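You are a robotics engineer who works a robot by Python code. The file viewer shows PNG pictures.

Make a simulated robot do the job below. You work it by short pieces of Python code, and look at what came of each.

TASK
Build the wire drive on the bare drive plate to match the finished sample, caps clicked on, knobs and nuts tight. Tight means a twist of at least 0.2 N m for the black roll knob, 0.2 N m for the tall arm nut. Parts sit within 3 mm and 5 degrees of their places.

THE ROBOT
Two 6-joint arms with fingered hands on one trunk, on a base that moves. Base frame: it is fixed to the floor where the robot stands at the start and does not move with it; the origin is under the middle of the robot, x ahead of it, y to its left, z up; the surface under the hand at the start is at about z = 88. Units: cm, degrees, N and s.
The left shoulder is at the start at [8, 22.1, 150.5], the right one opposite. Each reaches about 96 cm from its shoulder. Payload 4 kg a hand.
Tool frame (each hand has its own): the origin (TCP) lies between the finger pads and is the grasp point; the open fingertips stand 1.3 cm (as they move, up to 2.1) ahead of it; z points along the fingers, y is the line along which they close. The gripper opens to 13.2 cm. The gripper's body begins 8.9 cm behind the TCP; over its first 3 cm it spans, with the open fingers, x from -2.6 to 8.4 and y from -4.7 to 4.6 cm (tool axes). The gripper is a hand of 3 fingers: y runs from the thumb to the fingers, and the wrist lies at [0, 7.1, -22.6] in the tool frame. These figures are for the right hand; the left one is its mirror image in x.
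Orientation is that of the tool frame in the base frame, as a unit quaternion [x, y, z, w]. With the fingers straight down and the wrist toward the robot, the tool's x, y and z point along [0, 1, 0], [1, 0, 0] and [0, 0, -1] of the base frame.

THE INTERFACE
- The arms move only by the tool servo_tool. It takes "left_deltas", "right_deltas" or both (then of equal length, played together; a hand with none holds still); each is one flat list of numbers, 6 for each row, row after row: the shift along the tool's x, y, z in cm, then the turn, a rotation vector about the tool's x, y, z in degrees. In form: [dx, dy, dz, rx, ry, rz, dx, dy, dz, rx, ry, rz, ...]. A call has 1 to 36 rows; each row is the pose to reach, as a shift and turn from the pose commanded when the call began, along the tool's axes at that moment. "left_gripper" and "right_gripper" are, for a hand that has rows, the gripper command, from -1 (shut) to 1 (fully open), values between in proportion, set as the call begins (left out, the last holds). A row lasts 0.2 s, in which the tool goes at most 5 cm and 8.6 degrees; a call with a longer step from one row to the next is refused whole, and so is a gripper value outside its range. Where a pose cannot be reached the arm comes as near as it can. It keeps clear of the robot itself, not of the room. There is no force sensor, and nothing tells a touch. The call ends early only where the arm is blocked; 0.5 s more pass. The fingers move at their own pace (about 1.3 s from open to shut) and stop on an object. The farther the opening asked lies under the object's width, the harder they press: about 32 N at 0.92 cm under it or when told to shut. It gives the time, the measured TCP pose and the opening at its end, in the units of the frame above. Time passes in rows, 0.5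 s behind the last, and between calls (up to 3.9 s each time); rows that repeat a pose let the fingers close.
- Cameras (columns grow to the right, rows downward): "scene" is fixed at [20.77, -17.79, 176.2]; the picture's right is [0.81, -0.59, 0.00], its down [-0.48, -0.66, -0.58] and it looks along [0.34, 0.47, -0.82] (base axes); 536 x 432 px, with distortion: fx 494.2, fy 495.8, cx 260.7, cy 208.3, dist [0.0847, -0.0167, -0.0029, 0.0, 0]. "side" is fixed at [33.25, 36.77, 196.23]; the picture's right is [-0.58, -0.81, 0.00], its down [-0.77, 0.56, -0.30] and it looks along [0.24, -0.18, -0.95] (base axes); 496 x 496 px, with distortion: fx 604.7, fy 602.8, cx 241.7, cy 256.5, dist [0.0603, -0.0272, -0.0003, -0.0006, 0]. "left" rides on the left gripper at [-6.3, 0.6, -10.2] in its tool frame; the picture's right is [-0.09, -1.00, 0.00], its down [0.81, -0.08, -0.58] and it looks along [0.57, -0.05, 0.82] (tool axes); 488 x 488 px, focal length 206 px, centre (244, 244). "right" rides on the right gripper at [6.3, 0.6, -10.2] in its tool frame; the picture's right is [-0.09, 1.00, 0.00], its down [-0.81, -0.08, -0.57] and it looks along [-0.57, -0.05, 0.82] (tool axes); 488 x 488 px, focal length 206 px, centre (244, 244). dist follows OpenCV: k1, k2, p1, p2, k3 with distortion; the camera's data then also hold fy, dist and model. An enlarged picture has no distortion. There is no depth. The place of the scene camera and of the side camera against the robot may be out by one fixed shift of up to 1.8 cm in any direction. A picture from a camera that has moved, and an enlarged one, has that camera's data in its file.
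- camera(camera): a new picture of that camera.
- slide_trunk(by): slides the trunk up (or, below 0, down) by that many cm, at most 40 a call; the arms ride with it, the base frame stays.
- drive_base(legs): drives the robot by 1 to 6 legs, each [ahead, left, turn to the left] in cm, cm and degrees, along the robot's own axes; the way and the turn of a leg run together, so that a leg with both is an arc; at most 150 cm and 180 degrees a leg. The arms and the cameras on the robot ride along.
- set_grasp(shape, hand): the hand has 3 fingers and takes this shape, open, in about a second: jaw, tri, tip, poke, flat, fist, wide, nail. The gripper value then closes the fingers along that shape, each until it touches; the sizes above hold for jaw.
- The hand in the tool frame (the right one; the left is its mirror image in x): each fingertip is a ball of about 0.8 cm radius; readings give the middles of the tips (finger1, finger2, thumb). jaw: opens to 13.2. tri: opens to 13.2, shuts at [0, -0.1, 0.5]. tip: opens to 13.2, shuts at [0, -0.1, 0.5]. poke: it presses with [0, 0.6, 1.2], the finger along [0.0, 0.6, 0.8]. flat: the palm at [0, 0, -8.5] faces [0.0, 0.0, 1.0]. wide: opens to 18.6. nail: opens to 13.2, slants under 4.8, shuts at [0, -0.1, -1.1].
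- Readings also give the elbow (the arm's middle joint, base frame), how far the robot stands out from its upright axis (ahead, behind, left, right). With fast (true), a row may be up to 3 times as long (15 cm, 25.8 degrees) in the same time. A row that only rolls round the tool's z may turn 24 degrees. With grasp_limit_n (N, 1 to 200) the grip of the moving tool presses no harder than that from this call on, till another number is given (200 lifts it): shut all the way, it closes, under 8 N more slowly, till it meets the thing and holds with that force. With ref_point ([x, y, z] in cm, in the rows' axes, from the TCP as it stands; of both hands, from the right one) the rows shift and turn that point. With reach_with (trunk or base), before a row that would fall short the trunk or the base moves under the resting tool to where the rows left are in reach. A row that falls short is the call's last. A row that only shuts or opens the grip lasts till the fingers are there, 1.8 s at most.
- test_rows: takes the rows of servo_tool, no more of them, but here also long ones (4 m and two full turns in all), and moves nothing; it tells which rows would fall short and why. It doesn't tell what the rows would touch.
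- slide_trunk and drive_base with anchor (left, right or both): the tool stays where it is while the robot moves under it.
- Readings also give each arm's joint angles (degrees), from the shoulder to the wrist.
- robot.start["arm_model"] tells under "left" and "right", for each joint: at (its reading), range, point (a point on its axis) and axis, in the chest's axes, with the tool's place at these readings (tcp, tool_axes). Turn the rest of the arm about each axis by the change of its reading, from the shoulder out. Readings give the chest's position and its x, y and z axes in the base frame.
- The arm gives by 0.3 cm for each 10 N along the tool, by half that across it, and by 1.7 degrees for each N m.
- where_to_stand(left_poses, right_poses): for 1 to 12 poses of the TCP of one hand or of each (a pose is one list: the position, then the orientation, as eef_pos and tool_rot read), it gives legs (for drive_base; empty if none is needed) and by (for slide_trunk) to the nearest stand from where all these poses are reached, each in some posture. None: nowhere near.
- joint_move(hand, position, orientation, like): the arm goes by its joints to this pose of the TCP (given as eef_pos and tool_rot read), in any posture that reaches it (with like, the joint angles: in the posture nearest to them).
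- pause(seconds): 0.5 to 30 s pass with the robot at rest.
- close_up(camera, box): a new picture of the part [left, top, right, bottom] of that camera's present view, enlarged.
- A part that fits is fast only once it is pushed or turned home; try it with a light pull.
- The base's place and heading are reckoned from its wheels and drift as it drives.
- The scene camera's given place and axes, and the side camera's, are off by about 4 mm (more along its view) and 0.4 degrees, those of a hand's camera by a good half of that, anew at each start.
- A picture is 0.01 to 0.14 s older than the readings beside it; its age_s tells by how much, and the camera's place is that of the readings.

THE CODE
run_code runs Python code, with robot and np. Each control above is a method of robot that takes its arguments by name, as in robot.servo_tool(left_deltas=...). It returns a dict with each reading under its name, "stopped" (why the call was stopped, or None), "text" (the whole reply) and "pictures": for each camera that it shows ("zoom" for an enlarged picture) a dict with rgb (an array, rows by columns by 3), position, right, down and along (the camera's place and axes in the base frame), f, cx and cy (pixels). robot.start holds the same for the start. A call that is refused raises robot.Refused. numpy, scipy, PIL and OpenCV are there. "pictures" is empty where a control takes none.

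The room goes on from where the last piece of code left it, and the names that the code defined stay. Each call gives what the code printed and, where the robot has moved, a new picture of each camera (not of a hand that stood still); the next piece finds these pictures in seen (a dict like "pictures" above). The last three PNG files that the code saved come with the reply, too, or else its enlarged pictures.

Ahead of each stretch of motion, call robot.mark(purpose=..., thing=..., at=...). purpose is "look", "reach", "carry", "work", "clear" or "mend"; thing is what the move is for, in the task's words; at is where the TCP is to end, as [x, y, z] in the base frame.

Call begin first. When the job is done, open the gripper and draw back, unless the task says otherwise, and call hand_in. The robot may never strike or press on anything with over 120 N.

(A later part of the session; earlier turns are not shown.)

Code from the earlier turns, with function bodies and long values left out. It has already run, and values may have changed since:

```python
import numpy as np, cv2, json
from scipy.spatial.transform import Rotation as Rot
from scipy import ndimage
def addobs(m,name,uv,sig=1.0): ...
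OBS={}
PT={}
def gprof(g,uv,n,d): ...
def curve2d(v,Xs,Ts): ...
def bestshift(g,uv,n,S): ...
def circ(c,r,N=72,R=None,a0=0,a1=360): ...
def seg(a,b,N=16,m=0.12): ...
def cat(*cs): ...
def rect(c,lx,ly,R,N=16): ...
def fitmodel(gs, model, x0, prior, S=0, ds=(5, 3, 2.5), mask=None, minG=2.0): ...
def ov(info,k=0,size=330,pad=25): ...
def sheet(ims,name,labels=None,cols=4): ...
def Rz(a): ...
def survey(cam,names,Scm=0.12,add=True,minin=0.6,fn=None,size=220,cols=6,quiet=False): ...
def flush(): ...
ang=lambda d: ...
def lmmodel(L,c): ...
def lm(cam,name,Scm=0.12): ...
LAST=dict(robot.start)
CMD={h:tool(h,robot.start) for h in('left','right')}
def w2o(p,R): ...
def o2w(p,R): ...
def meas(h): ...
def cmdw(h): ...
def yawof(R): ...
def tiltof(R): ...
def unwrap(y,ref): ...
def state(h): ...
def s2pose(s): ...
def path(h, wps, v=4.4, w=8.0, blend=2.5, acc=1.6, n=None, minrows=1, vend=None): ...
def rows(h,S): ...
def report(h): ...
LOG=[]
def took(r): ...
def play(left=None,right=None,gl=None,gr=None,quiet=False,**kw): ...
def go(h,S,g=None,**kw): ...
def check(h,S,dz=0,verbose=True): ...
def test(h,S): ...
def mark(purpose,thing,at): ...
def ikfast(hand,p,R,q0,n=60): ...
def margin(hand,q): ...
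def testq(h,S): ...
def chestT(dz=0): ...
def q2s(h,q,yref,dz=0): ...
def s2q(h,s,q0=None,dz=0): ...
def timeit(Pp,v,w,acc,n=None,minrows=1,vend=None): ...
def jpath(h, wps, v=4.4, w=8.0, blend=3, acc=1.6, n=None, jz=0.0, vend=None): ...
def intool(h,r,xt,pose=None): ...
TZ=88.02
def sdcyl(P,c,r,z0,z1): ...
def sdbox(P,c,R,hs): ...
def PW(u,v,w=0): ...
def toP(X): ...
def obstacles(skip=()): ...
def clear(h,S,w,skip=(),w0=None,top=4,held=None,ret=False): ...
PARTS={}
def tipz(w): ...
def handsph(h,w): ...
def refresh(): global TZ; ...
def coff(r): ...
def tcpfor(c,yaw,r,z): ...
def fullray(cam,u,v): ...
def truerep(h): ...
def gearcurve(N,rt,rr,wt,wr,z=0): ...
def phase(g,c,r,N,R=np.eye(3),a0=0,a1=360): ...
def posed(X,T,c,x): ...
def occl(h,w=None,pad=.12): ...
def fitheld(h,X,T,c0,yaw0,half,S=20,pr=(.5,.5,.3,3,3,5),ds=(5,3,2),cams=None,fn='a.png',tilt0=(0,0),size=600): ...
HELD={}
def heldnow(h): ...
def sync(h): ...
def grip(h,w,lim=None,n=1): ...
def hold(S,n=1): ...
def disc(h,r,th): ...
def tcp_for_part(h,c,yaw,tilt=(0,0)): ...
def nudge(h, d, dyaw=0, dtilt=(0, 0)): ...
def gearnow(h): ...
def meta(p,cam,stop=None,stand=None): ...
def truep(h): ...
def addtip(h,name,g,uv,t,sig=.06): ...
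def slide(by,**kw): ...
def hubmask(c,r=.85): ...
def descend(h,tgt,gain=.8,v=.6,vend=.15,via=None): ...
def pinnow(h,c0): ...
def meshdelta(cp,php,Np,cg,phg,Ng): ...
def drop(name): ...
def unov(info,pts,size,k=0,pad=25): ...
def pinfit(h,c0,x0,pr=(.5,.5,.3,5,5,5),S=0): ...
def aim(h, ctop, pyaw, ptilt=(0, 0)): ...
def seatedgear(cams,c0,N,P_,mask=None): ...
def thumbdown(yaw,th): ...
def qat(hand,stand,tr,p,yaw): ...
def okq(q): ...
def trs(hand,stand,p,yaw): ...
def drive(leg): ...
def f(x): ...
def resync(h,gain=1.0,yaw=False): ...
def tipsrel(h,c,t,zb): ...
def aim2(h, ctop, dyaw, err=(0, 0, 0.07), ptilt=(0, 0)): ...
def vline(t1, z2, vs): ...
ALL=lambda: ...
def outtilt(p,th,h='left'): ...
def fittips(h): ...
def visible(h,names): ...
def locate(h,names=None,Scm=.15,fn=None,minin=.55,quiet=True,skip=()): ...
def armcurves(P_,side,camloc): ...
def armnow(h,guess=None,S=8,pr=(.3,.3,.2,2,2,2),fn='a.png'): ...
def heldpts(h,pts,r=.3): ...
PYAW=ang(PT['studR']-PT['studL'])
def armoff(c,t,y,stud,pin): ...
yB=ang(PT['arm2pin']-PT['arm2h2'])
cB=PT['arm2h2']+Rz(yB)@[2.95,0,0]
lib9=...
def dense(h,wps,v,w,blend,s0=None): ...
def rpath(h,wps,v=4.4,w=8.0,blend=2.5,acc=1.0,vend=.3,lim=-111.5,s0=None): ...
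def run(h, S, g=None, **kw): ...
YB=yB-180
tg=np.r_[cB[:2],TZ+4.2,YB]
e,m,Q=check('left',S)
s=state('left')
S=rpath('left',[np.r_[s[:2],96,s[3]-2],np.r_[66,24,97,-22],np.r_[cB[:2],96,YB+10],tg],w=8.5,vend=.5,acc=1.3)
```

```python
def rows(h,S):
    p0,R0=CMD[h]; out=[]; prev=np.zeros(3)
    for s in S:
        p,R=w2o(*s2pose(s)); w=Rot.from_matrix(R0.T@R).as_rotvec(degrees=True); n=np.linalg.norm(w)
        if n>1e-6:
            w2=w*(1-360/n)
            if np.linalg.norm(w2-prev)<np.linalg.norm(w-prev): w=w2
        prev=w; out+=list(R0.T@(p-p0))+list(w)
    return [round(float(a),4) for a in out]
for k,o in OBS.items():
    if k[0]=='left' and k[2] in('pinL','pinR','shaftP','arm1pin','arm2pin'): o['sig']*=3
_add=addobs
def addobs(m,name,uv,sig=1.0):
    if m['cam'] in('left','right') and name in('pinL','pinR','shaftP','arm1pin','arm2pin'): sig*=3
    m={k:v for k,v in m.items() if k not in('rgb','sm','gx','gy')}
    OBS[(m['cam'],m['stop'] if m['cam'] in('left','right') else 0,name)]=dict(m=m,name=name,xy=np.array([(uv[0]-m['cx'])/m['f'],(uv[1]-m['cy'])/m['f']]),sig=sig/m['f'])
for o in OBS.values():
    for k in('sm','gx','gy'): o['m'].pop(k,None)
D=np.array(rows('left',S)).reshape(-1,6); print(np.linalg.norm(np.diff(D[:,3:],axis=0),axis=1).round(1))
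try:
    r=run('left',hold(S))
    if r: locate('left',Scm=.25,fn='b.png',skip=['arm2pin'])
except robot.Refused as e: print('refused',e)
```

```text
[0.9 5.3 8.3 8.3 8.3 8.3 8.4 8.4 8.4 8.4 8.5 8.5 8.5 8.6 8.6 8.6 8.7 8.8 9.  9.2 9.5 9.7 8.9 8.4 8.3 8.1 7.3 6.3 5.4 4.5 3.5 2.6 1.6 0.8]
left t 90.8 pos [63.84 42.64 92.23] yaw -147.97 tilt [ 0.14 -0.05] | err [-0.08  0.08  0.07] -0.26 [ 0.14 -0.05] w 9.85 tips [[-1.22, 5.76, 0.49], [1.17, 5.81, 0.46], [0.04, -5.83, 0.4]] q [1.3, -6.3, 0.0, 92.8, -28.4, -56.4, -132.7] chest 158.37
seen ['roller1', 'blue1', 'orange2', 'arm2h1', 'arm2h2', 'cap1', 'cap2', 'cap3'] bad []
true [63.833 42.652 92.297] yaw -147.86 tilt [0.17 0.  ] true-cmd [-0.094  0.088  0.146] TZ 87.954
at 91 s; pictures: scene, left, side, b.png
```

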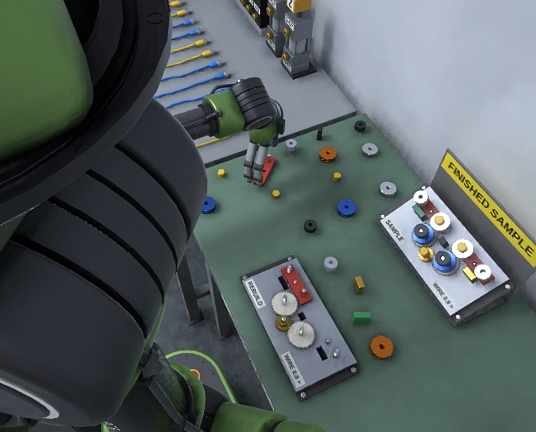

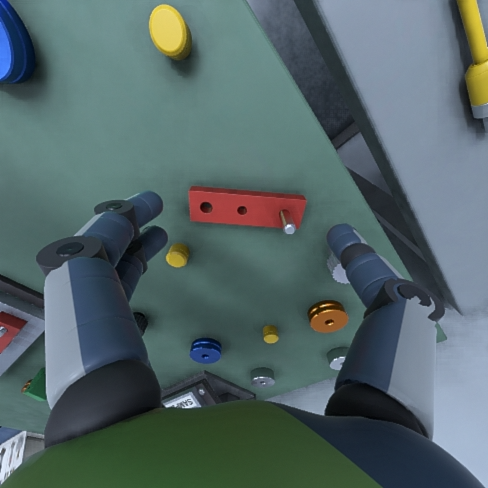

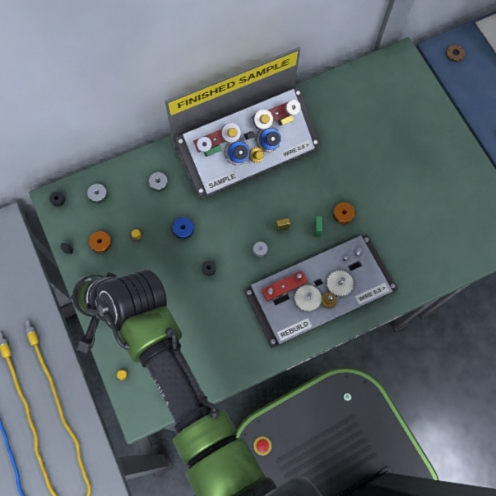

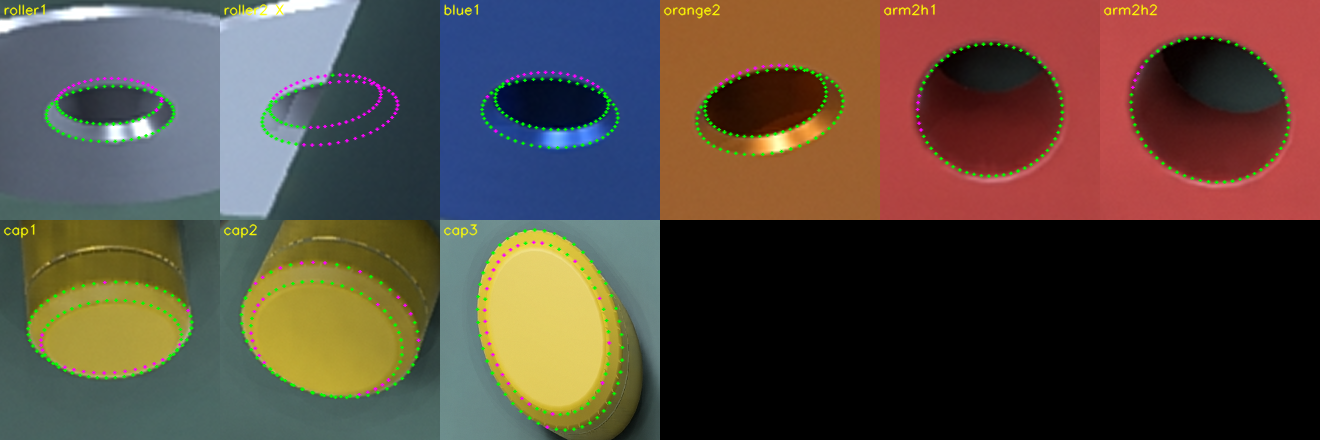

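```python
import inspect,time
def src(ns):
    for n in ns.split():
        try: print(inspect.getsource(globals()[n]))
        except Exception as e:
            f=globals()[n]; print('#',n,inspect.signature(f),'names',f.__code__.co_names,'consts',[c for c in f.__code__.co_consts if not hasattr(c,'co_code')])
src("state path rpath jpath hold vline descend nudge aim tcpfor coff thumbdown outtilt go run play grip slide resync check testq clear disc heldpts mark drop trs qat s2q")
```

```text
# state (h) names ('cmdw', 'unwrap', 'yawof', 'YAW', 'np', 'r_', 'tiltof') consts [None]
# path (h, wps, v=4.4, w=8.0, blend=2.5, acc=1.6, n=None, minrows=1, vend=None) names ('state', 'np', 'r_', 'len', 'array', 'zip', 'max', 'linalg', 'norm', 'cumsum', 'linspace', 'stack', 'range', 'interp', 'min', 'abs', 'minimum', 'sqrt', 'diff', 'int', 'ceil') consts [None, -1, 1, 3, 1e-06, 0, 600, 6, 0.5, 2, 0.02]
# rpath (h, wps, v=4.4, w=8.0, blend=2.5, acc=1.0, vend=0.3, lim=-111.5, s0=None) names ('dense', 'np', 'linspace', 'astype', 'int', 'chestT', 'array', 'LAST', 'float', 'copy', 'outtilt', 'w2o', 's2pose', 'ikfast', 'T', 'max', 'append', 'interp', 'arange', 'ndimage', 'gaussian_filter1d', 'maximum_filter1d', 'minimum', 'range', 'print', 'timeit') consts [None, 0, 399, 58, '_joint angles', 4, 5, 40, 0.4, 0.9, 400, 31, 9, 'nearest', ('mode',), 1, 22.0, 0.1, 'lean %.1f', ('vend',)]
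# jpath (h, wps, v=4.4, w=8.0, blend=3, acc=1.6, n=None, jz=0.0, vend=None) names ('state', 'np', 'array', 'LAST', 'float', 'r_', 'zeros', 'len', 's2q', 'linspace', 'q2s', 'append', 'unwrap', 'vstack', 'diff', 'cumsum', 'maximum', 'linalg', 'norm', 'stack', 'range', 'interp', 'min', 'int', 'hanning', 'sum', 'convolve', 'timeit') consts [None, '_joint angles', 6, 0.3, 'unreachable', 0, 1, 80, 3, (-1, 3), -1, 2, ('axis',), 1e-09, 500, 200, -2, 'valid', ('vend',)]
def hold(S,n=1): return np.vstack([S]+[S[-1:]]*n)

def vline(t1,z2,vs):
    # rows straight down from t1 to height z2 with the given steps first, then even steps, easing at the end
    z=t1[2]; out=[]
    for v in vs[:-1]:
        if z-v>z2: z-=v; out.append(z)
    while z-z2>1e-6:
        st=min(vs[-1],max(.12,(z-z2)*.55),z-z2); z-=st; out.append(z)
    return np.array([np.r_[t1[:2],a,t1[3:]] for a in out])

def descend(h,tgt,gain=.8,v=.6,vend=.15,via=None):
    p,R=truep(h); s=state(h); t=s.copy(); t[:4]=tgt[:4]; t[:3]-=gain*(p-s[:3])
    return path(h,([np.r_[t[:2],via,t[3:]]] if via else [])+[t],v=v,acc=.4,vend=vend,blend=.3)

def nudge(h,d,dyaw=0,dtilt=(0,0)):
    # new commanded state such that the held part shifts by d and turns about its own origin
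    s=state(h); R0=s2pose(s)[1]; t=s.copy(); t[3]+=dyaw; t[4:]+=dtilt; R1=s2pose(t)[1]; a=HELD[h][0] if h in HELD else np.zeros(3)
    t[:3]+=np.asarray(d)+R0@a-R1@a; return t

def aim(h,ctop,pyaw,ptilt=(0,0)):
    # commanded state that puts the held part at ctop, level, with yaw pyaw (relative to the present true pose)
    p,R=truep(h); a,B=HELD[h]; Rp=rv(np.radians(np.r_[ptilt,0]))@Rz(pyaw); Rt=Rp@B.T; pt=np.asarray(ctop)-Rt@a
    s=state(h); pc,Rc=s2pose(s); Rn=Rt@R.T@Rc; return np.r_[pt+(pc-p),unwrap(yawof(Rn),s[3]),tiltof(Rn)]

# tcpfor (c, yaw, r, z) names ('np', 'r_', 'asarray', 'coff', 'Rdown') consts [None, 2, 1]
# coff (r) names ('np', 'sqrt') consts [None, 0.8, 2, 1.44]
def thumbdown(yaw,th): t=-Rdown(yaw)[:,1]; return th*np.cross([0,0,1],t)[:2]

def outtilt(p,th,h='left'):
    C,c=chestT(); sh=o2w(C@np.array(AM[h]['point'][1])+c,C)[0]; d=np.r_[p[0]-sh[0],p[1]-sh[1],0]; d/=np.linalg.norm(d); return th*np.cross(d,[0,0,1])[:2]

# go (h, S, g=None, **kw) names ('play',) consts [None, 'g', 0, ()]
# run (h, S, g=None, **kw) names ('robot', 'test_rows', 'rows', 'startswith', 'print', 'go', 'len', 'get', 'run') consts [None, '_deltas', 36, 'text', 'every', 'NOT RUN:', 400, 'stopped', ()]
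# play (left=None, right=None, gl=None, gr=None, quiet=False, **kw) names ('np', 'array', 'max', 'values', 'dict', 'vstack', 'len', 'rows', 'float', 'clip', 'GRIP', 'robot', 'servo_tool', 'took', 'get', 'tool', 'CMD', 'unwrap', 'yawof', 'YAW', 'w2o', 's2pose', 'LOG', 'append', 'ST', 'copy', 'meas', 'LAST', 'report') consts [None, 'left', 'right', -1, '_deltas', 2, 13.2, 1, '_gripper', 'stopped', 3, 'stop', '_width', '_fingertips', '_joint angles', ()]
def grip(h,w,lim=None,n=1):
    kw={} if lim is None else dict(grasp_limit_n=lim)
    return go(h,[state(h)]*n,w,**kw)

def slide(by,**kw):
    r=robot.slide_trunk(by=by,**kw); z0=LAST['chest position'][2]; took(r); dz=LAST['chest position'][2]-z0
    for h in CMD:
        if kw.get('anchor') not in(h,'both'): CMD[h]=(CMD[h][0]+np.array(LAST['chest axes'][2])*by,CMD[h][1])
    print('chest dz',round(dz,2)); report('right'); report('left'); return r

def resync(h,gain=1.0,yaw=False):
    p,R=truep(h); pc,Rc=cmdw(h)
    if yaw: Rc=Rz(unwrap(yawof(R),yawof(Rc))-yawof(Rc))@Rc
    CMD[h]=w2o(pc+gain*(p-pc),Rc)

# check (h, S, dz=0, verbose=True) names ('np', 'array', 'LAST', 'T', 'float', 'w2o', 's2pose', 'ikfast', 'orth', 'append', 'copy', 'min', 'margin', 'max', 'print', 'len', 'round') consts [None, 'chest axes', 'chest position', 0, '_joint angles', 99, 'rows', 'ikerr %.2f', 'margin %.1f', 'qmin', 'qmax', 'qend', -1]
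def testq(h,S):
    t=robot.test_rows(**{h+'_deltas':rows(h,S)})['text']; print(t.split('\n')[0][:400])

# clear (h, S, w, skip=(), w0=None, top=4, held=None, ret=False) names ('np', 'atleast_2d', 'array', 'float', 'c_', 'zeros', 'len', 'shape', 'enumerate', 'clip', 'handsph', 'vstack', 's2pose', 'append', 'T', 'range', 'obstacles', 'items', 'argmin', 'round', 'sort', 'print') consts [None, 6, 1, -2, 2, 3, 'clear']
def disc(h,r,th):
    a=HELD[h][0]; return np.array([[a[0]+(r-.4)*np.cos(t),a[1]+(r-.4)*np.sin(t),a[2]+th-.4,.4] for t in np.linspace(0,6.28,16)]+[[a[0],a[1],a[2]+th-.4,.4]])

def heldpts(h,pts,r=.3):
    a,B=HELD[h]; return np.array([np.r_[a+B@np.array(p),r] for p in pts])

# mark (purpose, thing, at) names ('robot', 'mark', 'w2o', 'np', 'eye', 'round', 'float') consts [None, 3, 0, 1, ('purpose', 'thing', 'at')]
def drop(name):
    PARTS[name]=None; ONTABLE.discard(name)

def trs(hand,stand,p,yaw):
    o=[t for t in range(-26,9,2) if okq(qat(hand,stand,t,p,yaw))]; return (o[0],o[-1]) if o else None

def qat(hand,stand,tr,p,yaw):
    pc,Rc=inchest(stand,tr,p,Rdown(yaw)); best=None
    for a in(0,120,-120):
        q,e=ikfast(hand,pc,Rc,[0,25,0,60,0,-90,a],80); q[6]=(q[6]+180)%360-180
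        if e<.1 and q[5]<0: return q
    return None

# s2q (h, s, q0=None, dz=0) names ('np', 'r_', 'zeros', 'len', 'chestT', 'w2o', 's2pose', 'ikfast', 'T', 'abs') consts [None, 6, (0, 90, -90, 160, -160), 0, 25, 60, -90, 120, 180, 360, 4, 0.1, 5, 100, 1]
at 91 s; pictures: none, as the robot has not moved
```

```python
from PIL import Image
ims=[]
for c in('scene','side','left'):
    r=robot.camera(camera=c); p=r['pictures'][c]; im=Image.fromarray(np.asarray(p['rgb']).astype('uint8')); im=im.resize((im.width*2,im.height*2),Image.LANCZOS); im.save(c+'_v.png')
print(state('left'),state('right'),cB,yB,YB,TZ)
print(PARTS)
print(HELD)
```

```text
[  63.92709616   42.56376218   92.15167702 -147.71321377   -0.0120308     0.00757198] [ 38.0068693  -33.00976551 113.00202973  79.99146377  -0.00361481   0.00443359] [63.92013801 42.56742597 88.95674665] 32.29170568740105 -147.70829431259895 87.9542107817489
{'gear1': {'c': array([46.97178601, 13.02699549, 89.56953463])}, 'gear2': {'c': array([45.71808464,  6.54066661, 89.57423652])}, 'pinion': {'c': array([44.526943  , 10.14170152, 89.56333088])}, 'blue1': {'c': array([71.98529636, 23.47995164, 87.95421078])}, 'blue2': {'c': array([47.84748822, 42.10345499, 87.95421078])}, 'orange1': {'c': array([56.49725315, -3.25783464, 87.95421078])}, 'orange2': {'c': array([78.81714517, 37.74005831, 87.95421078])}, 'roller1': {'c': array([82.81215978, 21.98889871, 87.95421078])}, 'roller2': {'c': array([87.59510502, 32.918088  , 87.95421078])}, 'cap1': {'c': array([76.14350957, 31.4154524 , 87.95421078])}, 'cap2': {'c': array([61.87459375, 35.54235087, 87.95421078])}, 'cap3': {'c': array([55.35858674, 47.67029928, 87.95421078])}, 'knob1': {'c': array([62.41192198, 24.20513772, 87.95421078])}, 'knob2': {'c': array([90.71507879, 39.76435132,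 87.95421078])}, 'nut1': {'c': array([59.54421049, 14.47490961, 87.95421078])}, 'nut2': {'c': array([72.6680748 , 44.12645481, 87.95421078])}, 'green': {'c': array([57.02654531,  2.70686829, 87.95421078]), 'yaw': -36.9}, 'brass': {'c': array([61.17362327,  7.95021155, 87.95421078]), 'yaw': -113}, 'blk': {'c': array([80.95449562, 43.42652562, 87.95421078]), 'yaw': -134.3}, 'arm1': {'c': array([51.82963749, 17.91151554, 89.54802403]), 'yaw': np.float64(-100.84109724053612)}, 'arm2': {'c': array([61.42098861, 40.99635761, 87.95421078]), 'yaw': np.float64(32.28181287722908)}}
{}
at 91 s; pictures: scene_v.png, side_v.png, left_v.png
```

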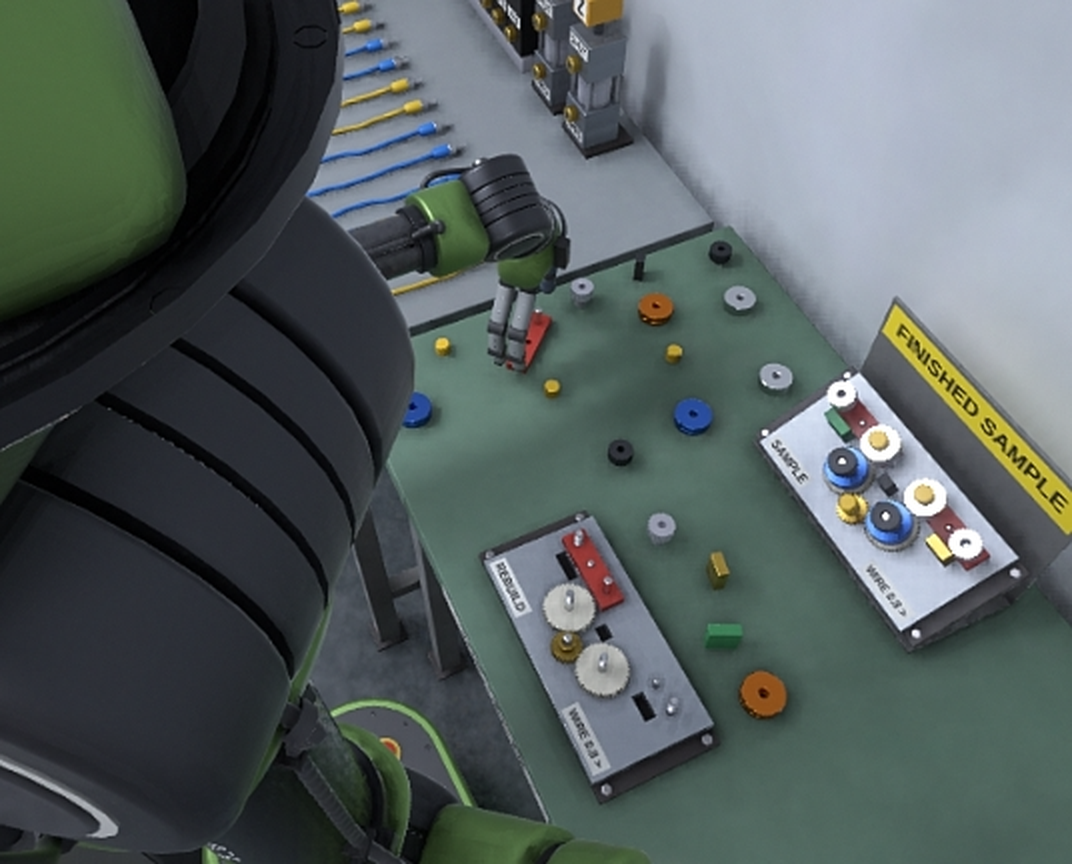

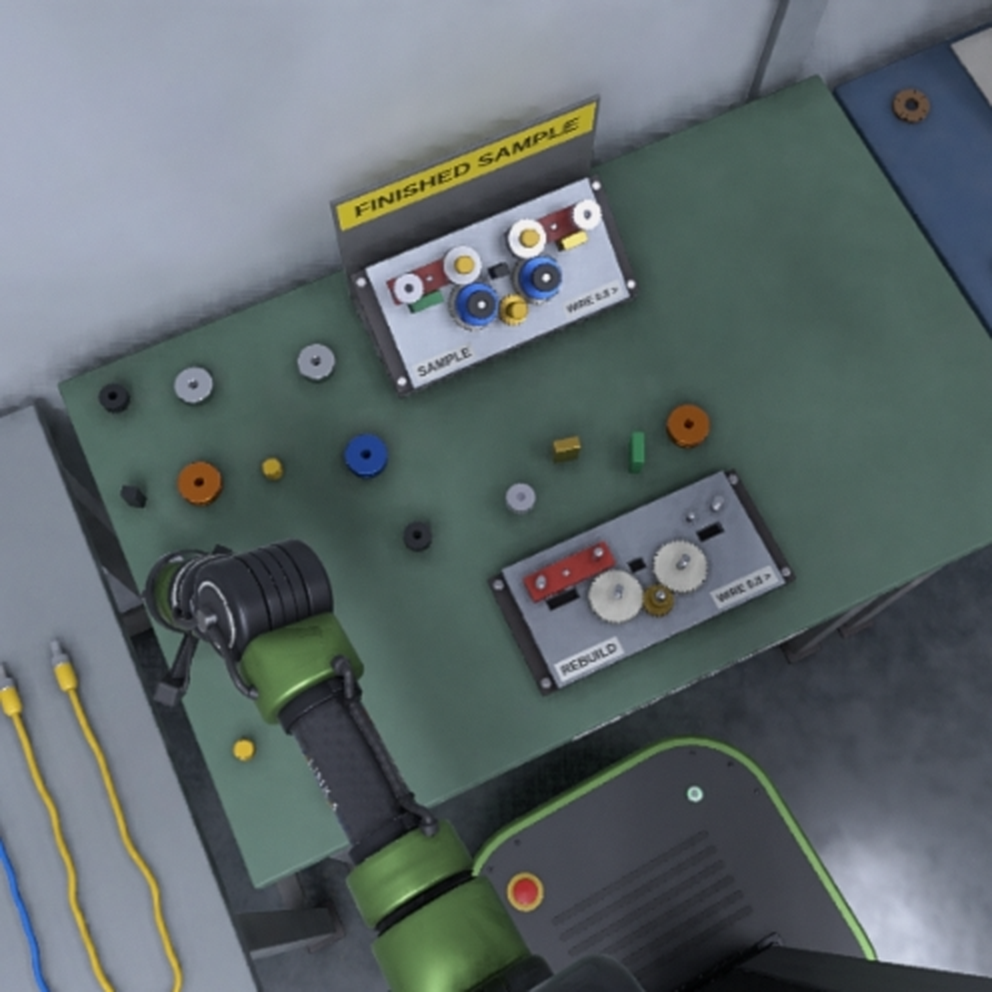

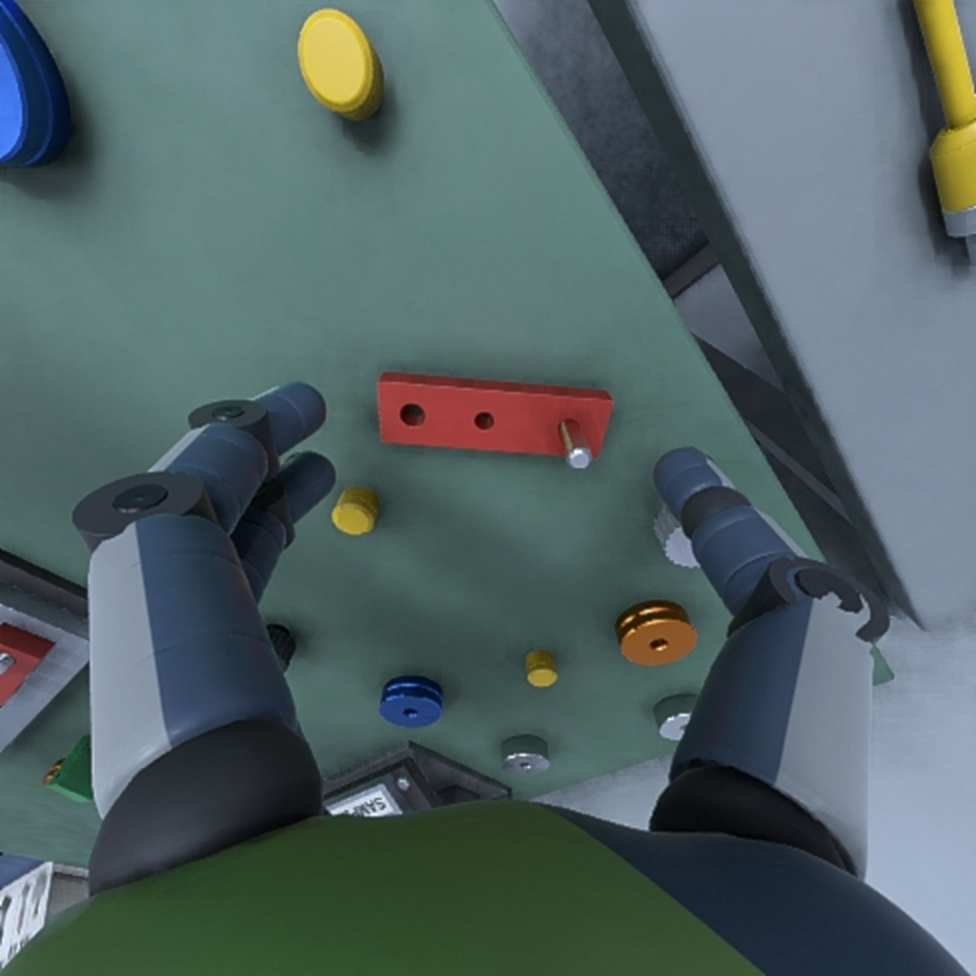

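```python
tg=np.r_[cB[:2],TZ+1.28,YB]
S=descend('left',tg,v=.9,via=TZ+3.2); print(S.round(2))
clear('left',S,10.0)
mark('reach','second red arm',tg[:3])
go('left',S); grip('left',0,13,n=7); drop('arm2'); locate('left')
c,t,y,info=armnow('left',(PT['arm2h2'],np.zeros(2),yB))
```

```text
[[  63.95   42.54   91.85 -147.71   -0.01    0.01]
 [  63.99   42.5    91.19 -147.71   -0.01    0.01]
 [  64.     42.5    90.51 -147.71   -0.01    0.01]
 [  64.     42.5    89.95 -147.71   -0.01    0.01]
 [  64.     42.5    89.54 -147.71   -0.01    0.01]
 [  64.     42.5    89.26 -147.71   -0.01    0.01]
 [  64.     42.5    89.12 -147.71   -0.01    0.01]]
clear [(-0.14, 'table', (6, 29)), (0.82, 'arm2', (5, 29)), (1.56, 'nut2', (5, 39)), (1.88, 'cap2', (6, 12))]
left t 92.5 pos [64.02 42.49 89.48] yaw -147.97 tilt [ 0.13 -0.05] | err [ 0.02 -0.01  0.36] -0.27 [ 0.14 -0.05] w 9.87 tips [[-1.22, 5.76, 0.49], [1.17, 5.81, 0.46], [0.04, -5.83, 0.4]] q [1.1, -5.2, 0.0, 86.8, -30.3, -52.1, -129.5] chest 158.37
left t 95.0 pos [64.01 42.49 89.5 ] yaw -147.97 tilt [-0.02  0.17] | err [ 0.01 -0.01  0.38] -0.27 [-0.01  0.16] w 7.69 tips [[-1.21, 4.79, 0.55], [1.21, 4.82, 0.53], [0.04, -4.78, 0.45]] q [1.3, -5.0, 0.0, 86.7, -29.7, -52.3, -130.1] chest 158.4
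seen ['orange2', 'cap1'] bad []
true [63.873 42.55  89.465] yaw -147.94 tilt [0.01 0.29] true-cmd [-0.114  0.053  0.355] TZ 87.962
arm [61.307 40.928 89.004] tilt [-0.41 -1.05] yaw 32.55 inl 0.83 in tool [0.013 3.033 0.473] tips in part [[-1.75, 1.24, -0.03], [-1.8, -1.18, -0.05], [7.81, -0.09, -0.1]]
at 95 s; pictures: scene, left, side, a.png
```

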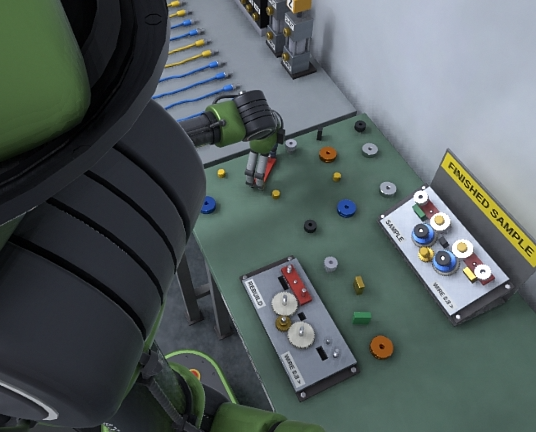

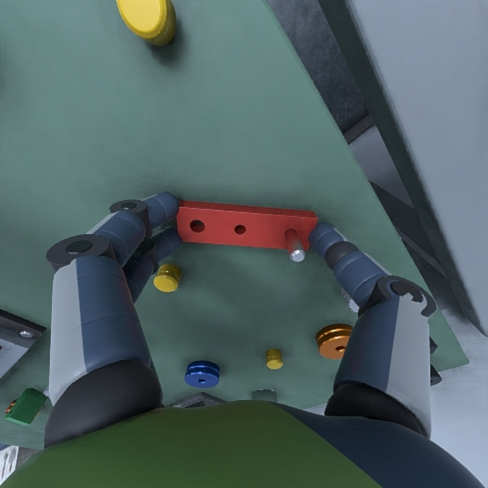

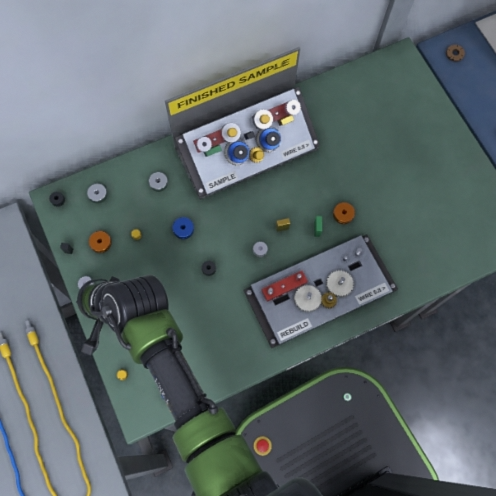

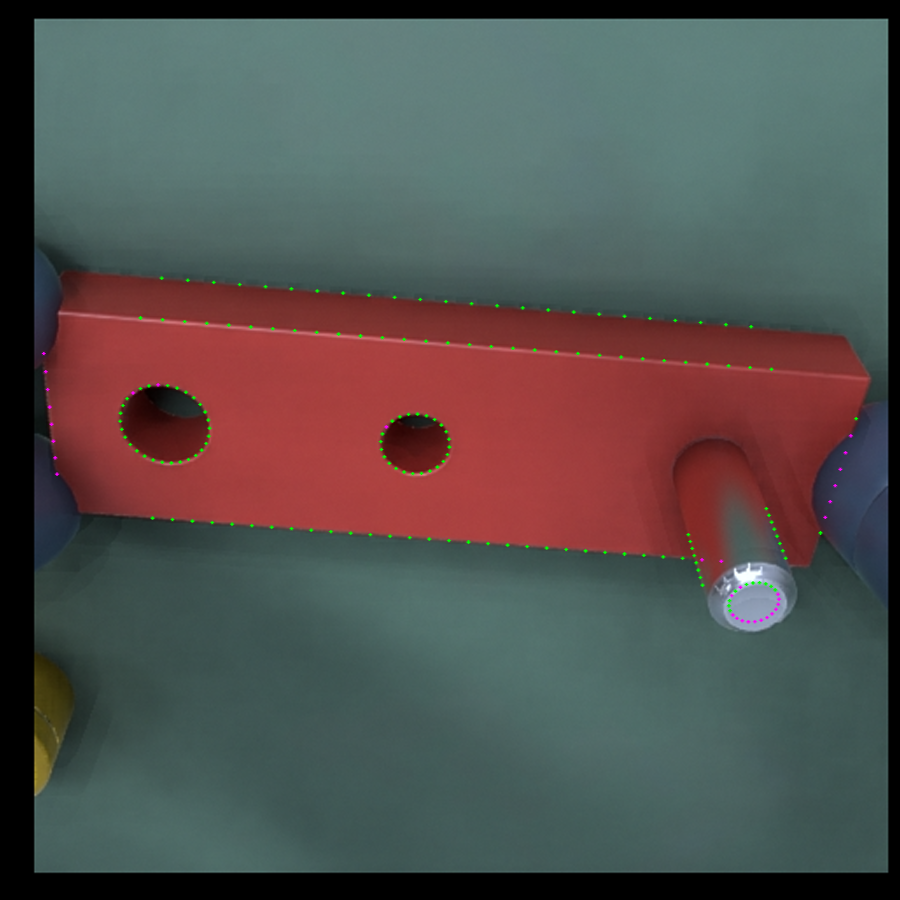

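```python
print(len(LOG)); 
for l in LOG[-14:]: print([np.round(a,2).tolist() if isinstance(a,(np.ndarray,list,float)) else (a if not isinstance(a,dict) else '{}') for a in l] if not isinstance(l,dict) else l)
t1=aim2('left',PT['studR']+[0,0,1.4],(PYAW+180)-heldnow('left')[2]); print(t1.round(2))
s=state('left')
S=rpath('left',[np.r_[s[:2],TZ+6.5,s[3:]],np.r_[(s[:2]+t1[:2])/2,TZ+8.5,(s[3]+t1[3])/2,0,0],np.r_[t1[:2],t1[2]+1.2,t1[3:]],t1],acc=.9)
print(S.round(2)); check('left',S)
pts=[[u,v,-.7] for u in(-.8,1,3,5,6.8) for v in(-1,1)]
clear('left',S,7.7,held=heldpts('left',pts))
```

```text
37
['right', 27, [46.49, 13.25, 95.34, 158.36, 1.2, 0.55], (array([46.40867412, 13.33502565, 95.31038864]), array([[-0.37037851, -0.9288423 , -0.00847009],
       [-0.92853493,  0.36997629,  0.03066645],
       [-0.02535057,  0.01922297, -0.99949379]])), 4.02, [[1.27, 2.2, 0.49], [-1.16, 2.09, 0.49], [0.0, -3.36, 0.25]], [-45.6, -13.6, 0.0, 132.0, -32.6, -94.6, -128.9]]
['right', 28, [46.55, 13.2, 91.01, 156.08, 1.2, 0.56], (array([46.6471612 , 13.27189698, 91.120264  ]), array([[-0.40163223, -0.91575433, -0.00924984],
       [-0.91559636,  0.40130845,  0.02519605],
       [-0.01936136,  0.01858867, -0.99963973]])), 4.03, [[1.27, 2.2, 0.49], [-1.16, 2.09, 0.49], [-0.03, -3.5, 0.32]], [-45.7, -15.4, 0.0, 125.9, -33.2, -89.1, -123.2]]
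['right', 29, [46.54, 13.19, 91.2, 156.09, 1.21, 0.57], (array([46.57231194, 13.17006468, 91.15529991]), array([[-0.40145694, -0.91581781, -0.01049144],
       [-0.91564483,  0.40107003,  0.02715475],
       [-0.020661  ,  0.02050789, -0.99957618]])), 5.61, [[1.21, 3.22, 0.51], [-1.25, 3.26, 0.61], [-0.02, -4.12, 0.44]], [-45.6, -15.4, 0.0, 126.1, -33.1, -89.1, -123.3]]
['left', 31, [54.4, 32.56, 92.97, 100.51, -0.0, 0.0], (array([54.36035493, 32.33506285, 92.79630976]), array([[-0.98256664, -0.18591071, -0.00010147],
       [-0.18591074,  0.9825665 ,  0.00051614],
       [ 0.00000374,  0.000526  , -0.99999986]])), 10.68, [[-1.18, 6.11, 0.56], [1.23, 6.09, 0.54], [0.0, -6.2, 0.41]], [1.3, -13.7, 0.0, 100.8, 39.2, -77.2, 100.8]]
['right', 31, [38.0, -33.0, 113.0, 80.0, 0.0, 0.0], (array([ 38.06379822, -33.19565514, 112.5641432 ]), array([[-0.98499131,  0.1725894 ,  0.00224047],
       [ 0.17259777,  0.98498288,  0.00432755],
       [-0.00145993,  0.0046493 , -0.99998813]])), 5.47, [[1.21, 3.57, 0.46], [-1.19, 3.4, 0.46], [-0.02, -3.75, 0.39]], [43.6, -4.9, 0.0, 126.3, -28.9, -92.4, -139.5]]
['left', 32, [54.39, 32.59, 89.2, 100.56, -0.0, 0.0], (array([54.37206277, 32.49955483, 89.30823565]), array([[-0.98258909, -0.185792  , -0.00012698],
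       [-0.18579204,  0.98258898,  0.00045541],
       [ 0.00004016,  0.00047108, -0.99999989]])), 10.04, [[-1.14, 5.84, 0.51], [1.18, 5.71, 0.56], [0.03, -5.89, 0.33]], [1.7, -12.7, 0.0, 93.8, 40.3, -72.9, 96.5]]
['left', 33, [54.4, 32.58, 89.2, 100.56, -0.01, 0.0], (array([54.36501822, 32.53808741, 89.32461271]), array([[-0.98259326, -0.18576246,  0.00167037],
       [-0.18575783,  0.98259213,  0.0025958 ],
       [-0.00212349,  0.00224033, -0.99999524]])), 7.62, [[-1.18, 4.71, 0.48], [1.18, 4.77, 0.47], [-0.05, -4.8, 0.34]], [1.6, -12.7, 0.0, 93.8, 40.1, -72.9, 96.6]]
['left', 34, [51.24, 15.06, 94.11, 79.4, 0.27, -0.13], (array([51.1105873 , 14.98052053, 94.18835783]), array([[-0.98283503,  0.18448645,  0.00022268],
       [ 0.18448561,  0.98282523,  0.00443103],
       [ 0.00059861,  0.00439605, -0.99999016]])), 7.62, [[-1.18, 4.71, 0.48], [1.18, 4.77, 0.47], [-0.05, -4.8, 0.34]], [-29.0, -5.4, 0.0, 95.3, 36.8, -73.9, 109.9]]
['left', 35, [51.42, 15.09, 93.05, 80.01, -0.57, 0.08], (array([51.24412636, 15.08415516, 93.13709782]), array([[-0.98426005,  0.17669425,  0.00336081],
       [ 0.17667345,  0.98425292, -0.00571611],
       [-0.00431789, -0.00503237, -0.99997802]])), 7.62, [[-1.18, 4.71, 0.48], [1.18, 4.77, 0.47], [-0.05, -4.8, 0.34]], [-28.5, -5.3, 0.0, 93.3, 37.8, -72.1, 108.4]]
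['left', 36, [51.36, 15.1, 90.82, 80.02, -0.57, 0.08], (array([51.2127129 , 14.99979426, 91.02557896]), array([[-0.98427474,  0.1766088 ,  0.00354667],
       [ 0.17659569,  0.98427644, -0.00372268],
       [-0.00414836, -0.00303782, -0.99998678]])), 7.61, [[-1.18, 4.71, 0.48], [1.18, 4.77, 0.47], [-0.05, -4.8, 0.34]], [-28.5, -4.7, 0.0, 89.1, 38.4, -69.2, 106.1]]
['left', 37, [51.36, 15.1, 90.94, 80.02, -0.56, 0.08], (array([51.22515959, 14.96887514, 91.05486644]), array([[-0.98427992,  0.17658305,  0.00338594],
       [ 0.17656217,  0.98427296, -0.00570417],
       [-0.00433995, -0.00501667, -0.999978  ]])), 8.36, [[-1.17, 5.02, 0.53], [1.24, 4.94, 0.55], [0.07, -5.14, 0.43]], [-28.5, -4.7, 0.0, 89.2, 38.5, -69.2, 106.1]]
['left', 38, [63.92, 42.57, 92.16, -147.71, 0.0, 0.0], (array([63.84223364, 42.64272283, 92.23228427]), array([[ 0.53036319, -0.84777004,  0.00092365],
       [-0.84776911, -0.53035998,  0.00241202],
       [-0.00155497, -0.00206229, -0.99999666]])), 9.85, [[-1.22, 5.76, 0.49], [1.17, 5.81, 0.46], [0.04, -5.83, 0.4]], [1.3, -6.3, 0.0, 92.8, -28.4, -56.4, -132.7]]
['left', 39, [64.0, 42.5, 89.12, -147.71, -0.01, 0.01], (array([64.0185141 , 42.49009826, 89.47583365]), array([[ 0.5302902 , -0.84781583,  0.0007917 ],
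       [-0.84781496, -0.5302876 ,  0.00220196],
       [-0.00144703, -0.00183889, -0.99999726]])), 9.87, [[-1.22, 5.76, 0.49], [1.17, 5.81, 0.46], [0.04, -5.83, 0.4]], [1.1, -5.2, 0.0, 86.8, -30.3, -52.1, -129.5]]
['left', 40, [64.0, 42.5, 89.12, -147.71, -0.01, 0.01], (array([64.00851768, 42.49010268, 89.49583544]), array([[ 0.5302887 , -0.84781218, -0.00289814],
       [-0.8478162 , -0.5302901 , -0.00032537],
       [-0.00126101,  0.00262963, -0.99999575]])), 7.69, [[-1.21, 4.79, 0.55], [1.21, 4.82, 0.53], [0.04, -4.78, 0.45]], [1.3, -5.0, 0.0, 86.7, -29.7, -52.3, -130.1]]
[  49.03    3.22   94.15 -101.33   -0.68    1.22]
lean 7.0
[[  63.99   42.5    89.72 -147.7    -0.02    0.02]
 [  63.99   42.5    91.17 -147.7    -0.02    0.02]
 [  63.88   42.21   93.43 -147.37   -0.02    0.02]
 [  62.92   39.7    94.75 -144.4    -0.02    0.02]
 [  61.51   35.99   95.13 -140.02   -0.01    0.01]
 [  60.     32.01   95.53 -135.33   -0.01    0.01]
 [  58.51   28.11   95.93 -130.72   -0.01    0.01]
 [  57.12   24.46   96.29 -126.41   -0.      0.01]
 [  55.83   21.06   96.36 -122.39   -0.06    0.11]
 [  54.63   17.93   96.18 -118.7    -0.17    0.31]
 [  53.54   15.06   96.02 -115.31   -0.27    0.48]
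 [  52.55   12.45   95.87 -112.23   -0.84    0.17]
 [  51.66   10.11   95.74 -109.47   -2.85   -1.32]
 [  50.87    8.03   95.62 -107.01   -4.55   -2.31]
 [  50.18    6.22   95.52 -104.87   -5.79   -2.83]
 [  49.59    4.67   95.43 -103.04   -6.34   -2.83]
 [  49.26    3.81   95.38 -102.02   -4.63   -1.47]
 [  49.07    3.32   95.15 -101.44   -3.09   -0.37]
 [  49.03    3.22   94.69 -101.33   -1.86    0.45]
 [  49.03    3.22   94.33 -101.33   -1.06    0.97]
 [  49.03    3.22   94.15 -101.33   -0.68    1.22]]
rows 21 ikerr 0.00 margin 1.8 qmin [ -55.   -7.    0.   59.  -40. -113. -133.] qmax [  2.  23.   0.  98. -25. -52. -43.] qend [ -55.   23.    0.   59.  -25. -113.  -43.]
clear [(0.25, 'table', (0, 54)), (0.78, 'studR', (20, 53)), (1.1, 'arm1', (13, 62)), (1.96, 'cap2', (0, 13))]
at 95 s; pictures: none, as the robot has not moved
```

```python
t1=aim2('left',PT['studR']+[0,0,1.4],(PYAW+180)-heldnow('left')[2]); t1[4:]=0; print(t1.round(2))
s=state('left')
S=rpath('left',[np.r_[s[:2],TZ+6.0,s[3:]],np.r_[60,22,TZ+7.2,-125,0,0],np.r_[53.5,7,TZ+7.0,-106,0,0],np.r_[t1[:2],t1[2]+.6,t1[3:]],t1],acc=.9,lim=-112.8)
print(S.round(2)); check('left',S)
clear('left',S,7.7,held=heldpts('left',pts))
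```

```text
[  49.03    3.22   94.15 -101.33    0.      0.  ]
lean 2.1
[[  63.99   42.5    89.7  -147.7    -0.02    0.02]
 [  63.99   42.5    91.11 -147.7    -0.02    0.02]
 [  63.9    42.03   93.23 -147.19   -0.02    0.02]
 [  63.37   39.3    94.15 -144.16   -0.02    0.02]
 [  62.63   35.53   94.37 -139.98   -0.01    0.01]
 [  61.83   31.42   94.61 -135.43   -0.01    0.01]
 [  61.06   27.45   94.84 -131.03   -0.01    0.01]
 [  60.33   23.74   95.06 -126.92   -0.      0.  ]
 [  59.29   20.4    95.14 -122.96   -0.      0.  ]
 [  58.02   17.42   95.1  -119.2     0.      0.  ]
 [  56.84   14.71   95.07 -115.76    0.      0.  ]
 [  55.77   12.24   95.03 -112.63    0.      0.  ]
 [  54.81   10.02   95.   -109.82    0.      0.  ]
 [  53.88    8.08   94.97 -107.38   -0.     -0.  ]
 [  52.79    6.57   94.93 -105.47   -0.14   -0.11]
 [  51.65    5.44   94.87 -104.07   -0.85   -0.65]
 [  50.64    4.58   94.83 -103.01   -1.65   -1.19]
 [  49.83    3.9    94.79 -102.16   -1.23   -0.84]
 [  49.23    3.39   94.76 -101.54   -0.68   -0.45]
 [  49.03    3.22   94.39 -101.33   -0.19   -0.12]
 [  49.03    3.22   94.15 -101.33    0.      0.  ]]
rows 21 ikerr 0.00 margin 1.6 qmin [ -56.   -6.    0.   59.  -40. -113. -132.] qmax [  2.  23.   0.  95. -26. -52. -42.] qend [ -56.   23.    0.   59.  -26. -113.  -42.]
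clear [(0.24, 'table', (0, 54)), (0.72, 'studR', (20, 54)), (1.95, 'pinR', (20, 58)), (1.96, 'cap2', (0, 13))]
at 95 s; pictures: none, as the robot has not moved
```

```python
mark('carry','second red arm',np.r_[t1[:2],PT['slotK'][2]+1.45])
run('left',hold(S)); locate('left'); c,t,y,info=armnow('left'); armoff(c,t,y,'studR','pinR')
```

```text
left t 99.6 pos [48.89  3.18 94.2 ] yaw -101.44 tilt [-0.11 -0.08] | err [-0.14 -0.04  0.05] -0.11 [-0.11 -0.08] w 7.74 tips [[-1.21, 4.79, 0.55], [1.21, 4.82, 0.53], [0.04, -4.78, 0.45]] q [-56.3, 22.3, 0.0, 60.0, -25.6, -113.4, -41.7] chest 158.49
seen ['slotG', 'slotK', 'slotB', 'shaftR', 'shaftP', 'studL', 'pinL', 'knob1', 'orange1', 'brass', 'green'] bad []
true [48.813  3.206 94.238] yaw -101.40 tilt [-0.12 -0.11] true-cmd [-0.226 -0.011  0.09 ] TZ 87.964
arm [48.269  0.242 93.708] tilt [-0.   -1.94] yaw 78.75 inl 0.80 in tool [0.051 3.013 0.536] tips in part [[-1.77, 1.27, 0.04], [-1.81, -1.15, -0.01], [7.79, -0.01, 0.02]]
bottom of big hole - stud [-0.136  0.007  0.314] small - dowel [-0.129  0.002  1.839]
at 100 s; pictures: scene, left, side, a.png
```

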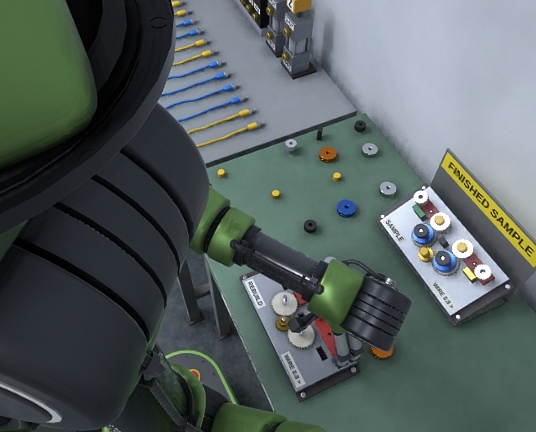

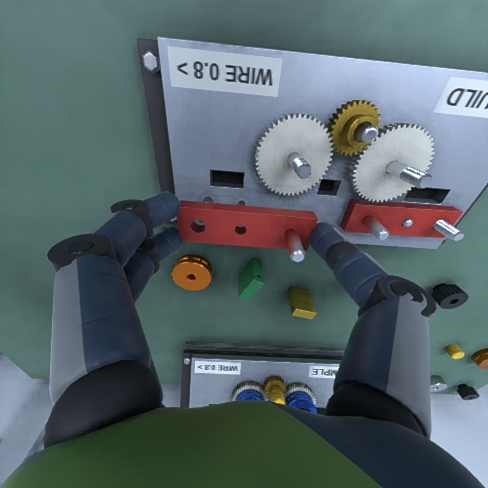

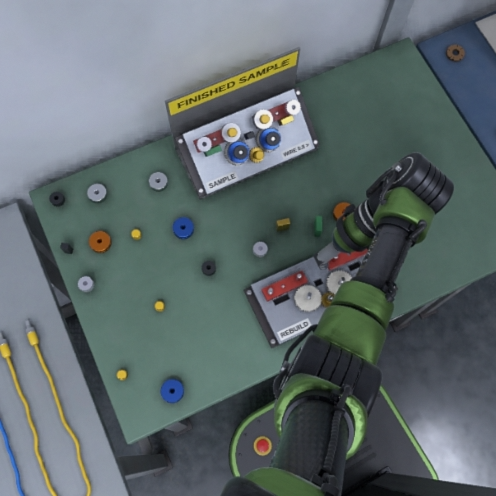

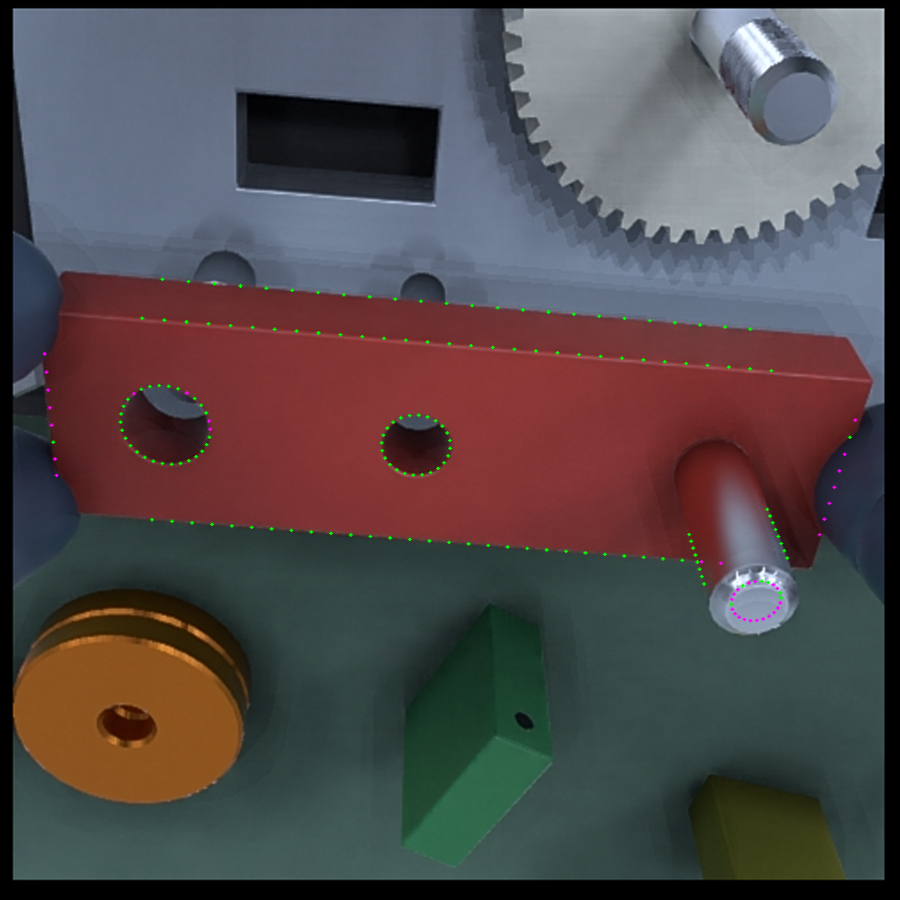

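```python
t1=aim('left',PT['studR']+[0.012,0,1.22],PYAW+180,ptilt=(0,-.6)); print(t1.round(3),state('left').round(3))
S=np.vstack([(state('left')+t1)/2,t1,vline(t1,t1[2]-.85,[.2,.25])]); print(S.round(2)); check('left',S)
go('left',hold(S)); locate('left'); c,t,y,info=armnow('left'); armoff(c,t,y,'studR','pinR')
```

```text
[  49.212    3.214   94.042 -100.915   -0.008    1.332] [  49.039    3.217   94.148 -101.326    0.002   -0.006]
[[  49.13    3.22   94.09 -101.12   -0.      0.66]
 [  49.21    3.21   94.04 -100.91   -0.01    1.33]
 [  49.21    3.21   93.84 -100.91   -0.01    1.33]
 [  49.21    3.21   93.59 -100.91   -0.01    1.33]
 [  49.21    3.21   93.37 -100.91   -0.01    1.33]
 [  49.21    3.21   93.25 -100.91   -0.01    1.33]
 [  49.21    3.21   93.19 -100.91   -0.01    1.33]]
rows 7 ikerr 0.00 margin 2.5 qmin [ -55.   23.    0.   55.  -25. -112.  -43.] qmax [ -55.   24.    0.   58.  -24. -111.  -42.] qend [ -55.   24.    0.   55.  -24. -111.  -42.]
left t 101.3 pos [48.98  3.16 93.19] yaw -100.74 tilt [0.24 1.15] | err [-0.23 -0.06 -0.  ] 0.17 [ 0.25 -0.19] w 7.74 tips [[-1.21, 4.79, 0.55], [1.21, 4.82, 0.53], [0.04, -4.78, 0.45]] q [-55.7, 23.6, 0.0, 56.4, -24.5, -111.8, -41.2] chest 158.49
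seen ['slotG', 'slotK', 'slotB', 'shaftR', 'shaftP', 'studL', 'pinL', 'knob1', 'orange1', 'brass', 'green'] bad []
true [49.016  3.205 93.267] yaw -100.83 tilt [0.13 1.06] true-cmd [-0.205 -0.011  0.073] TZ 87.966
arm [48.497  0.239 92.736] tilt [ 0.41 -0.73] yaw 79.35 inl 0.82 in tool [0.057 3.01  0.533] tips in part [[-1.78, 1.27, 0.04], [-1.81, -1.15, -0.01], [7.79, -0.01, 0.0]]
bottom of big hole - stud [ 0.072  0.014 -0.661] small - dowel [0.052 0.014 0.872]
at 101 s; pictures: scene, left, side, a.png
```

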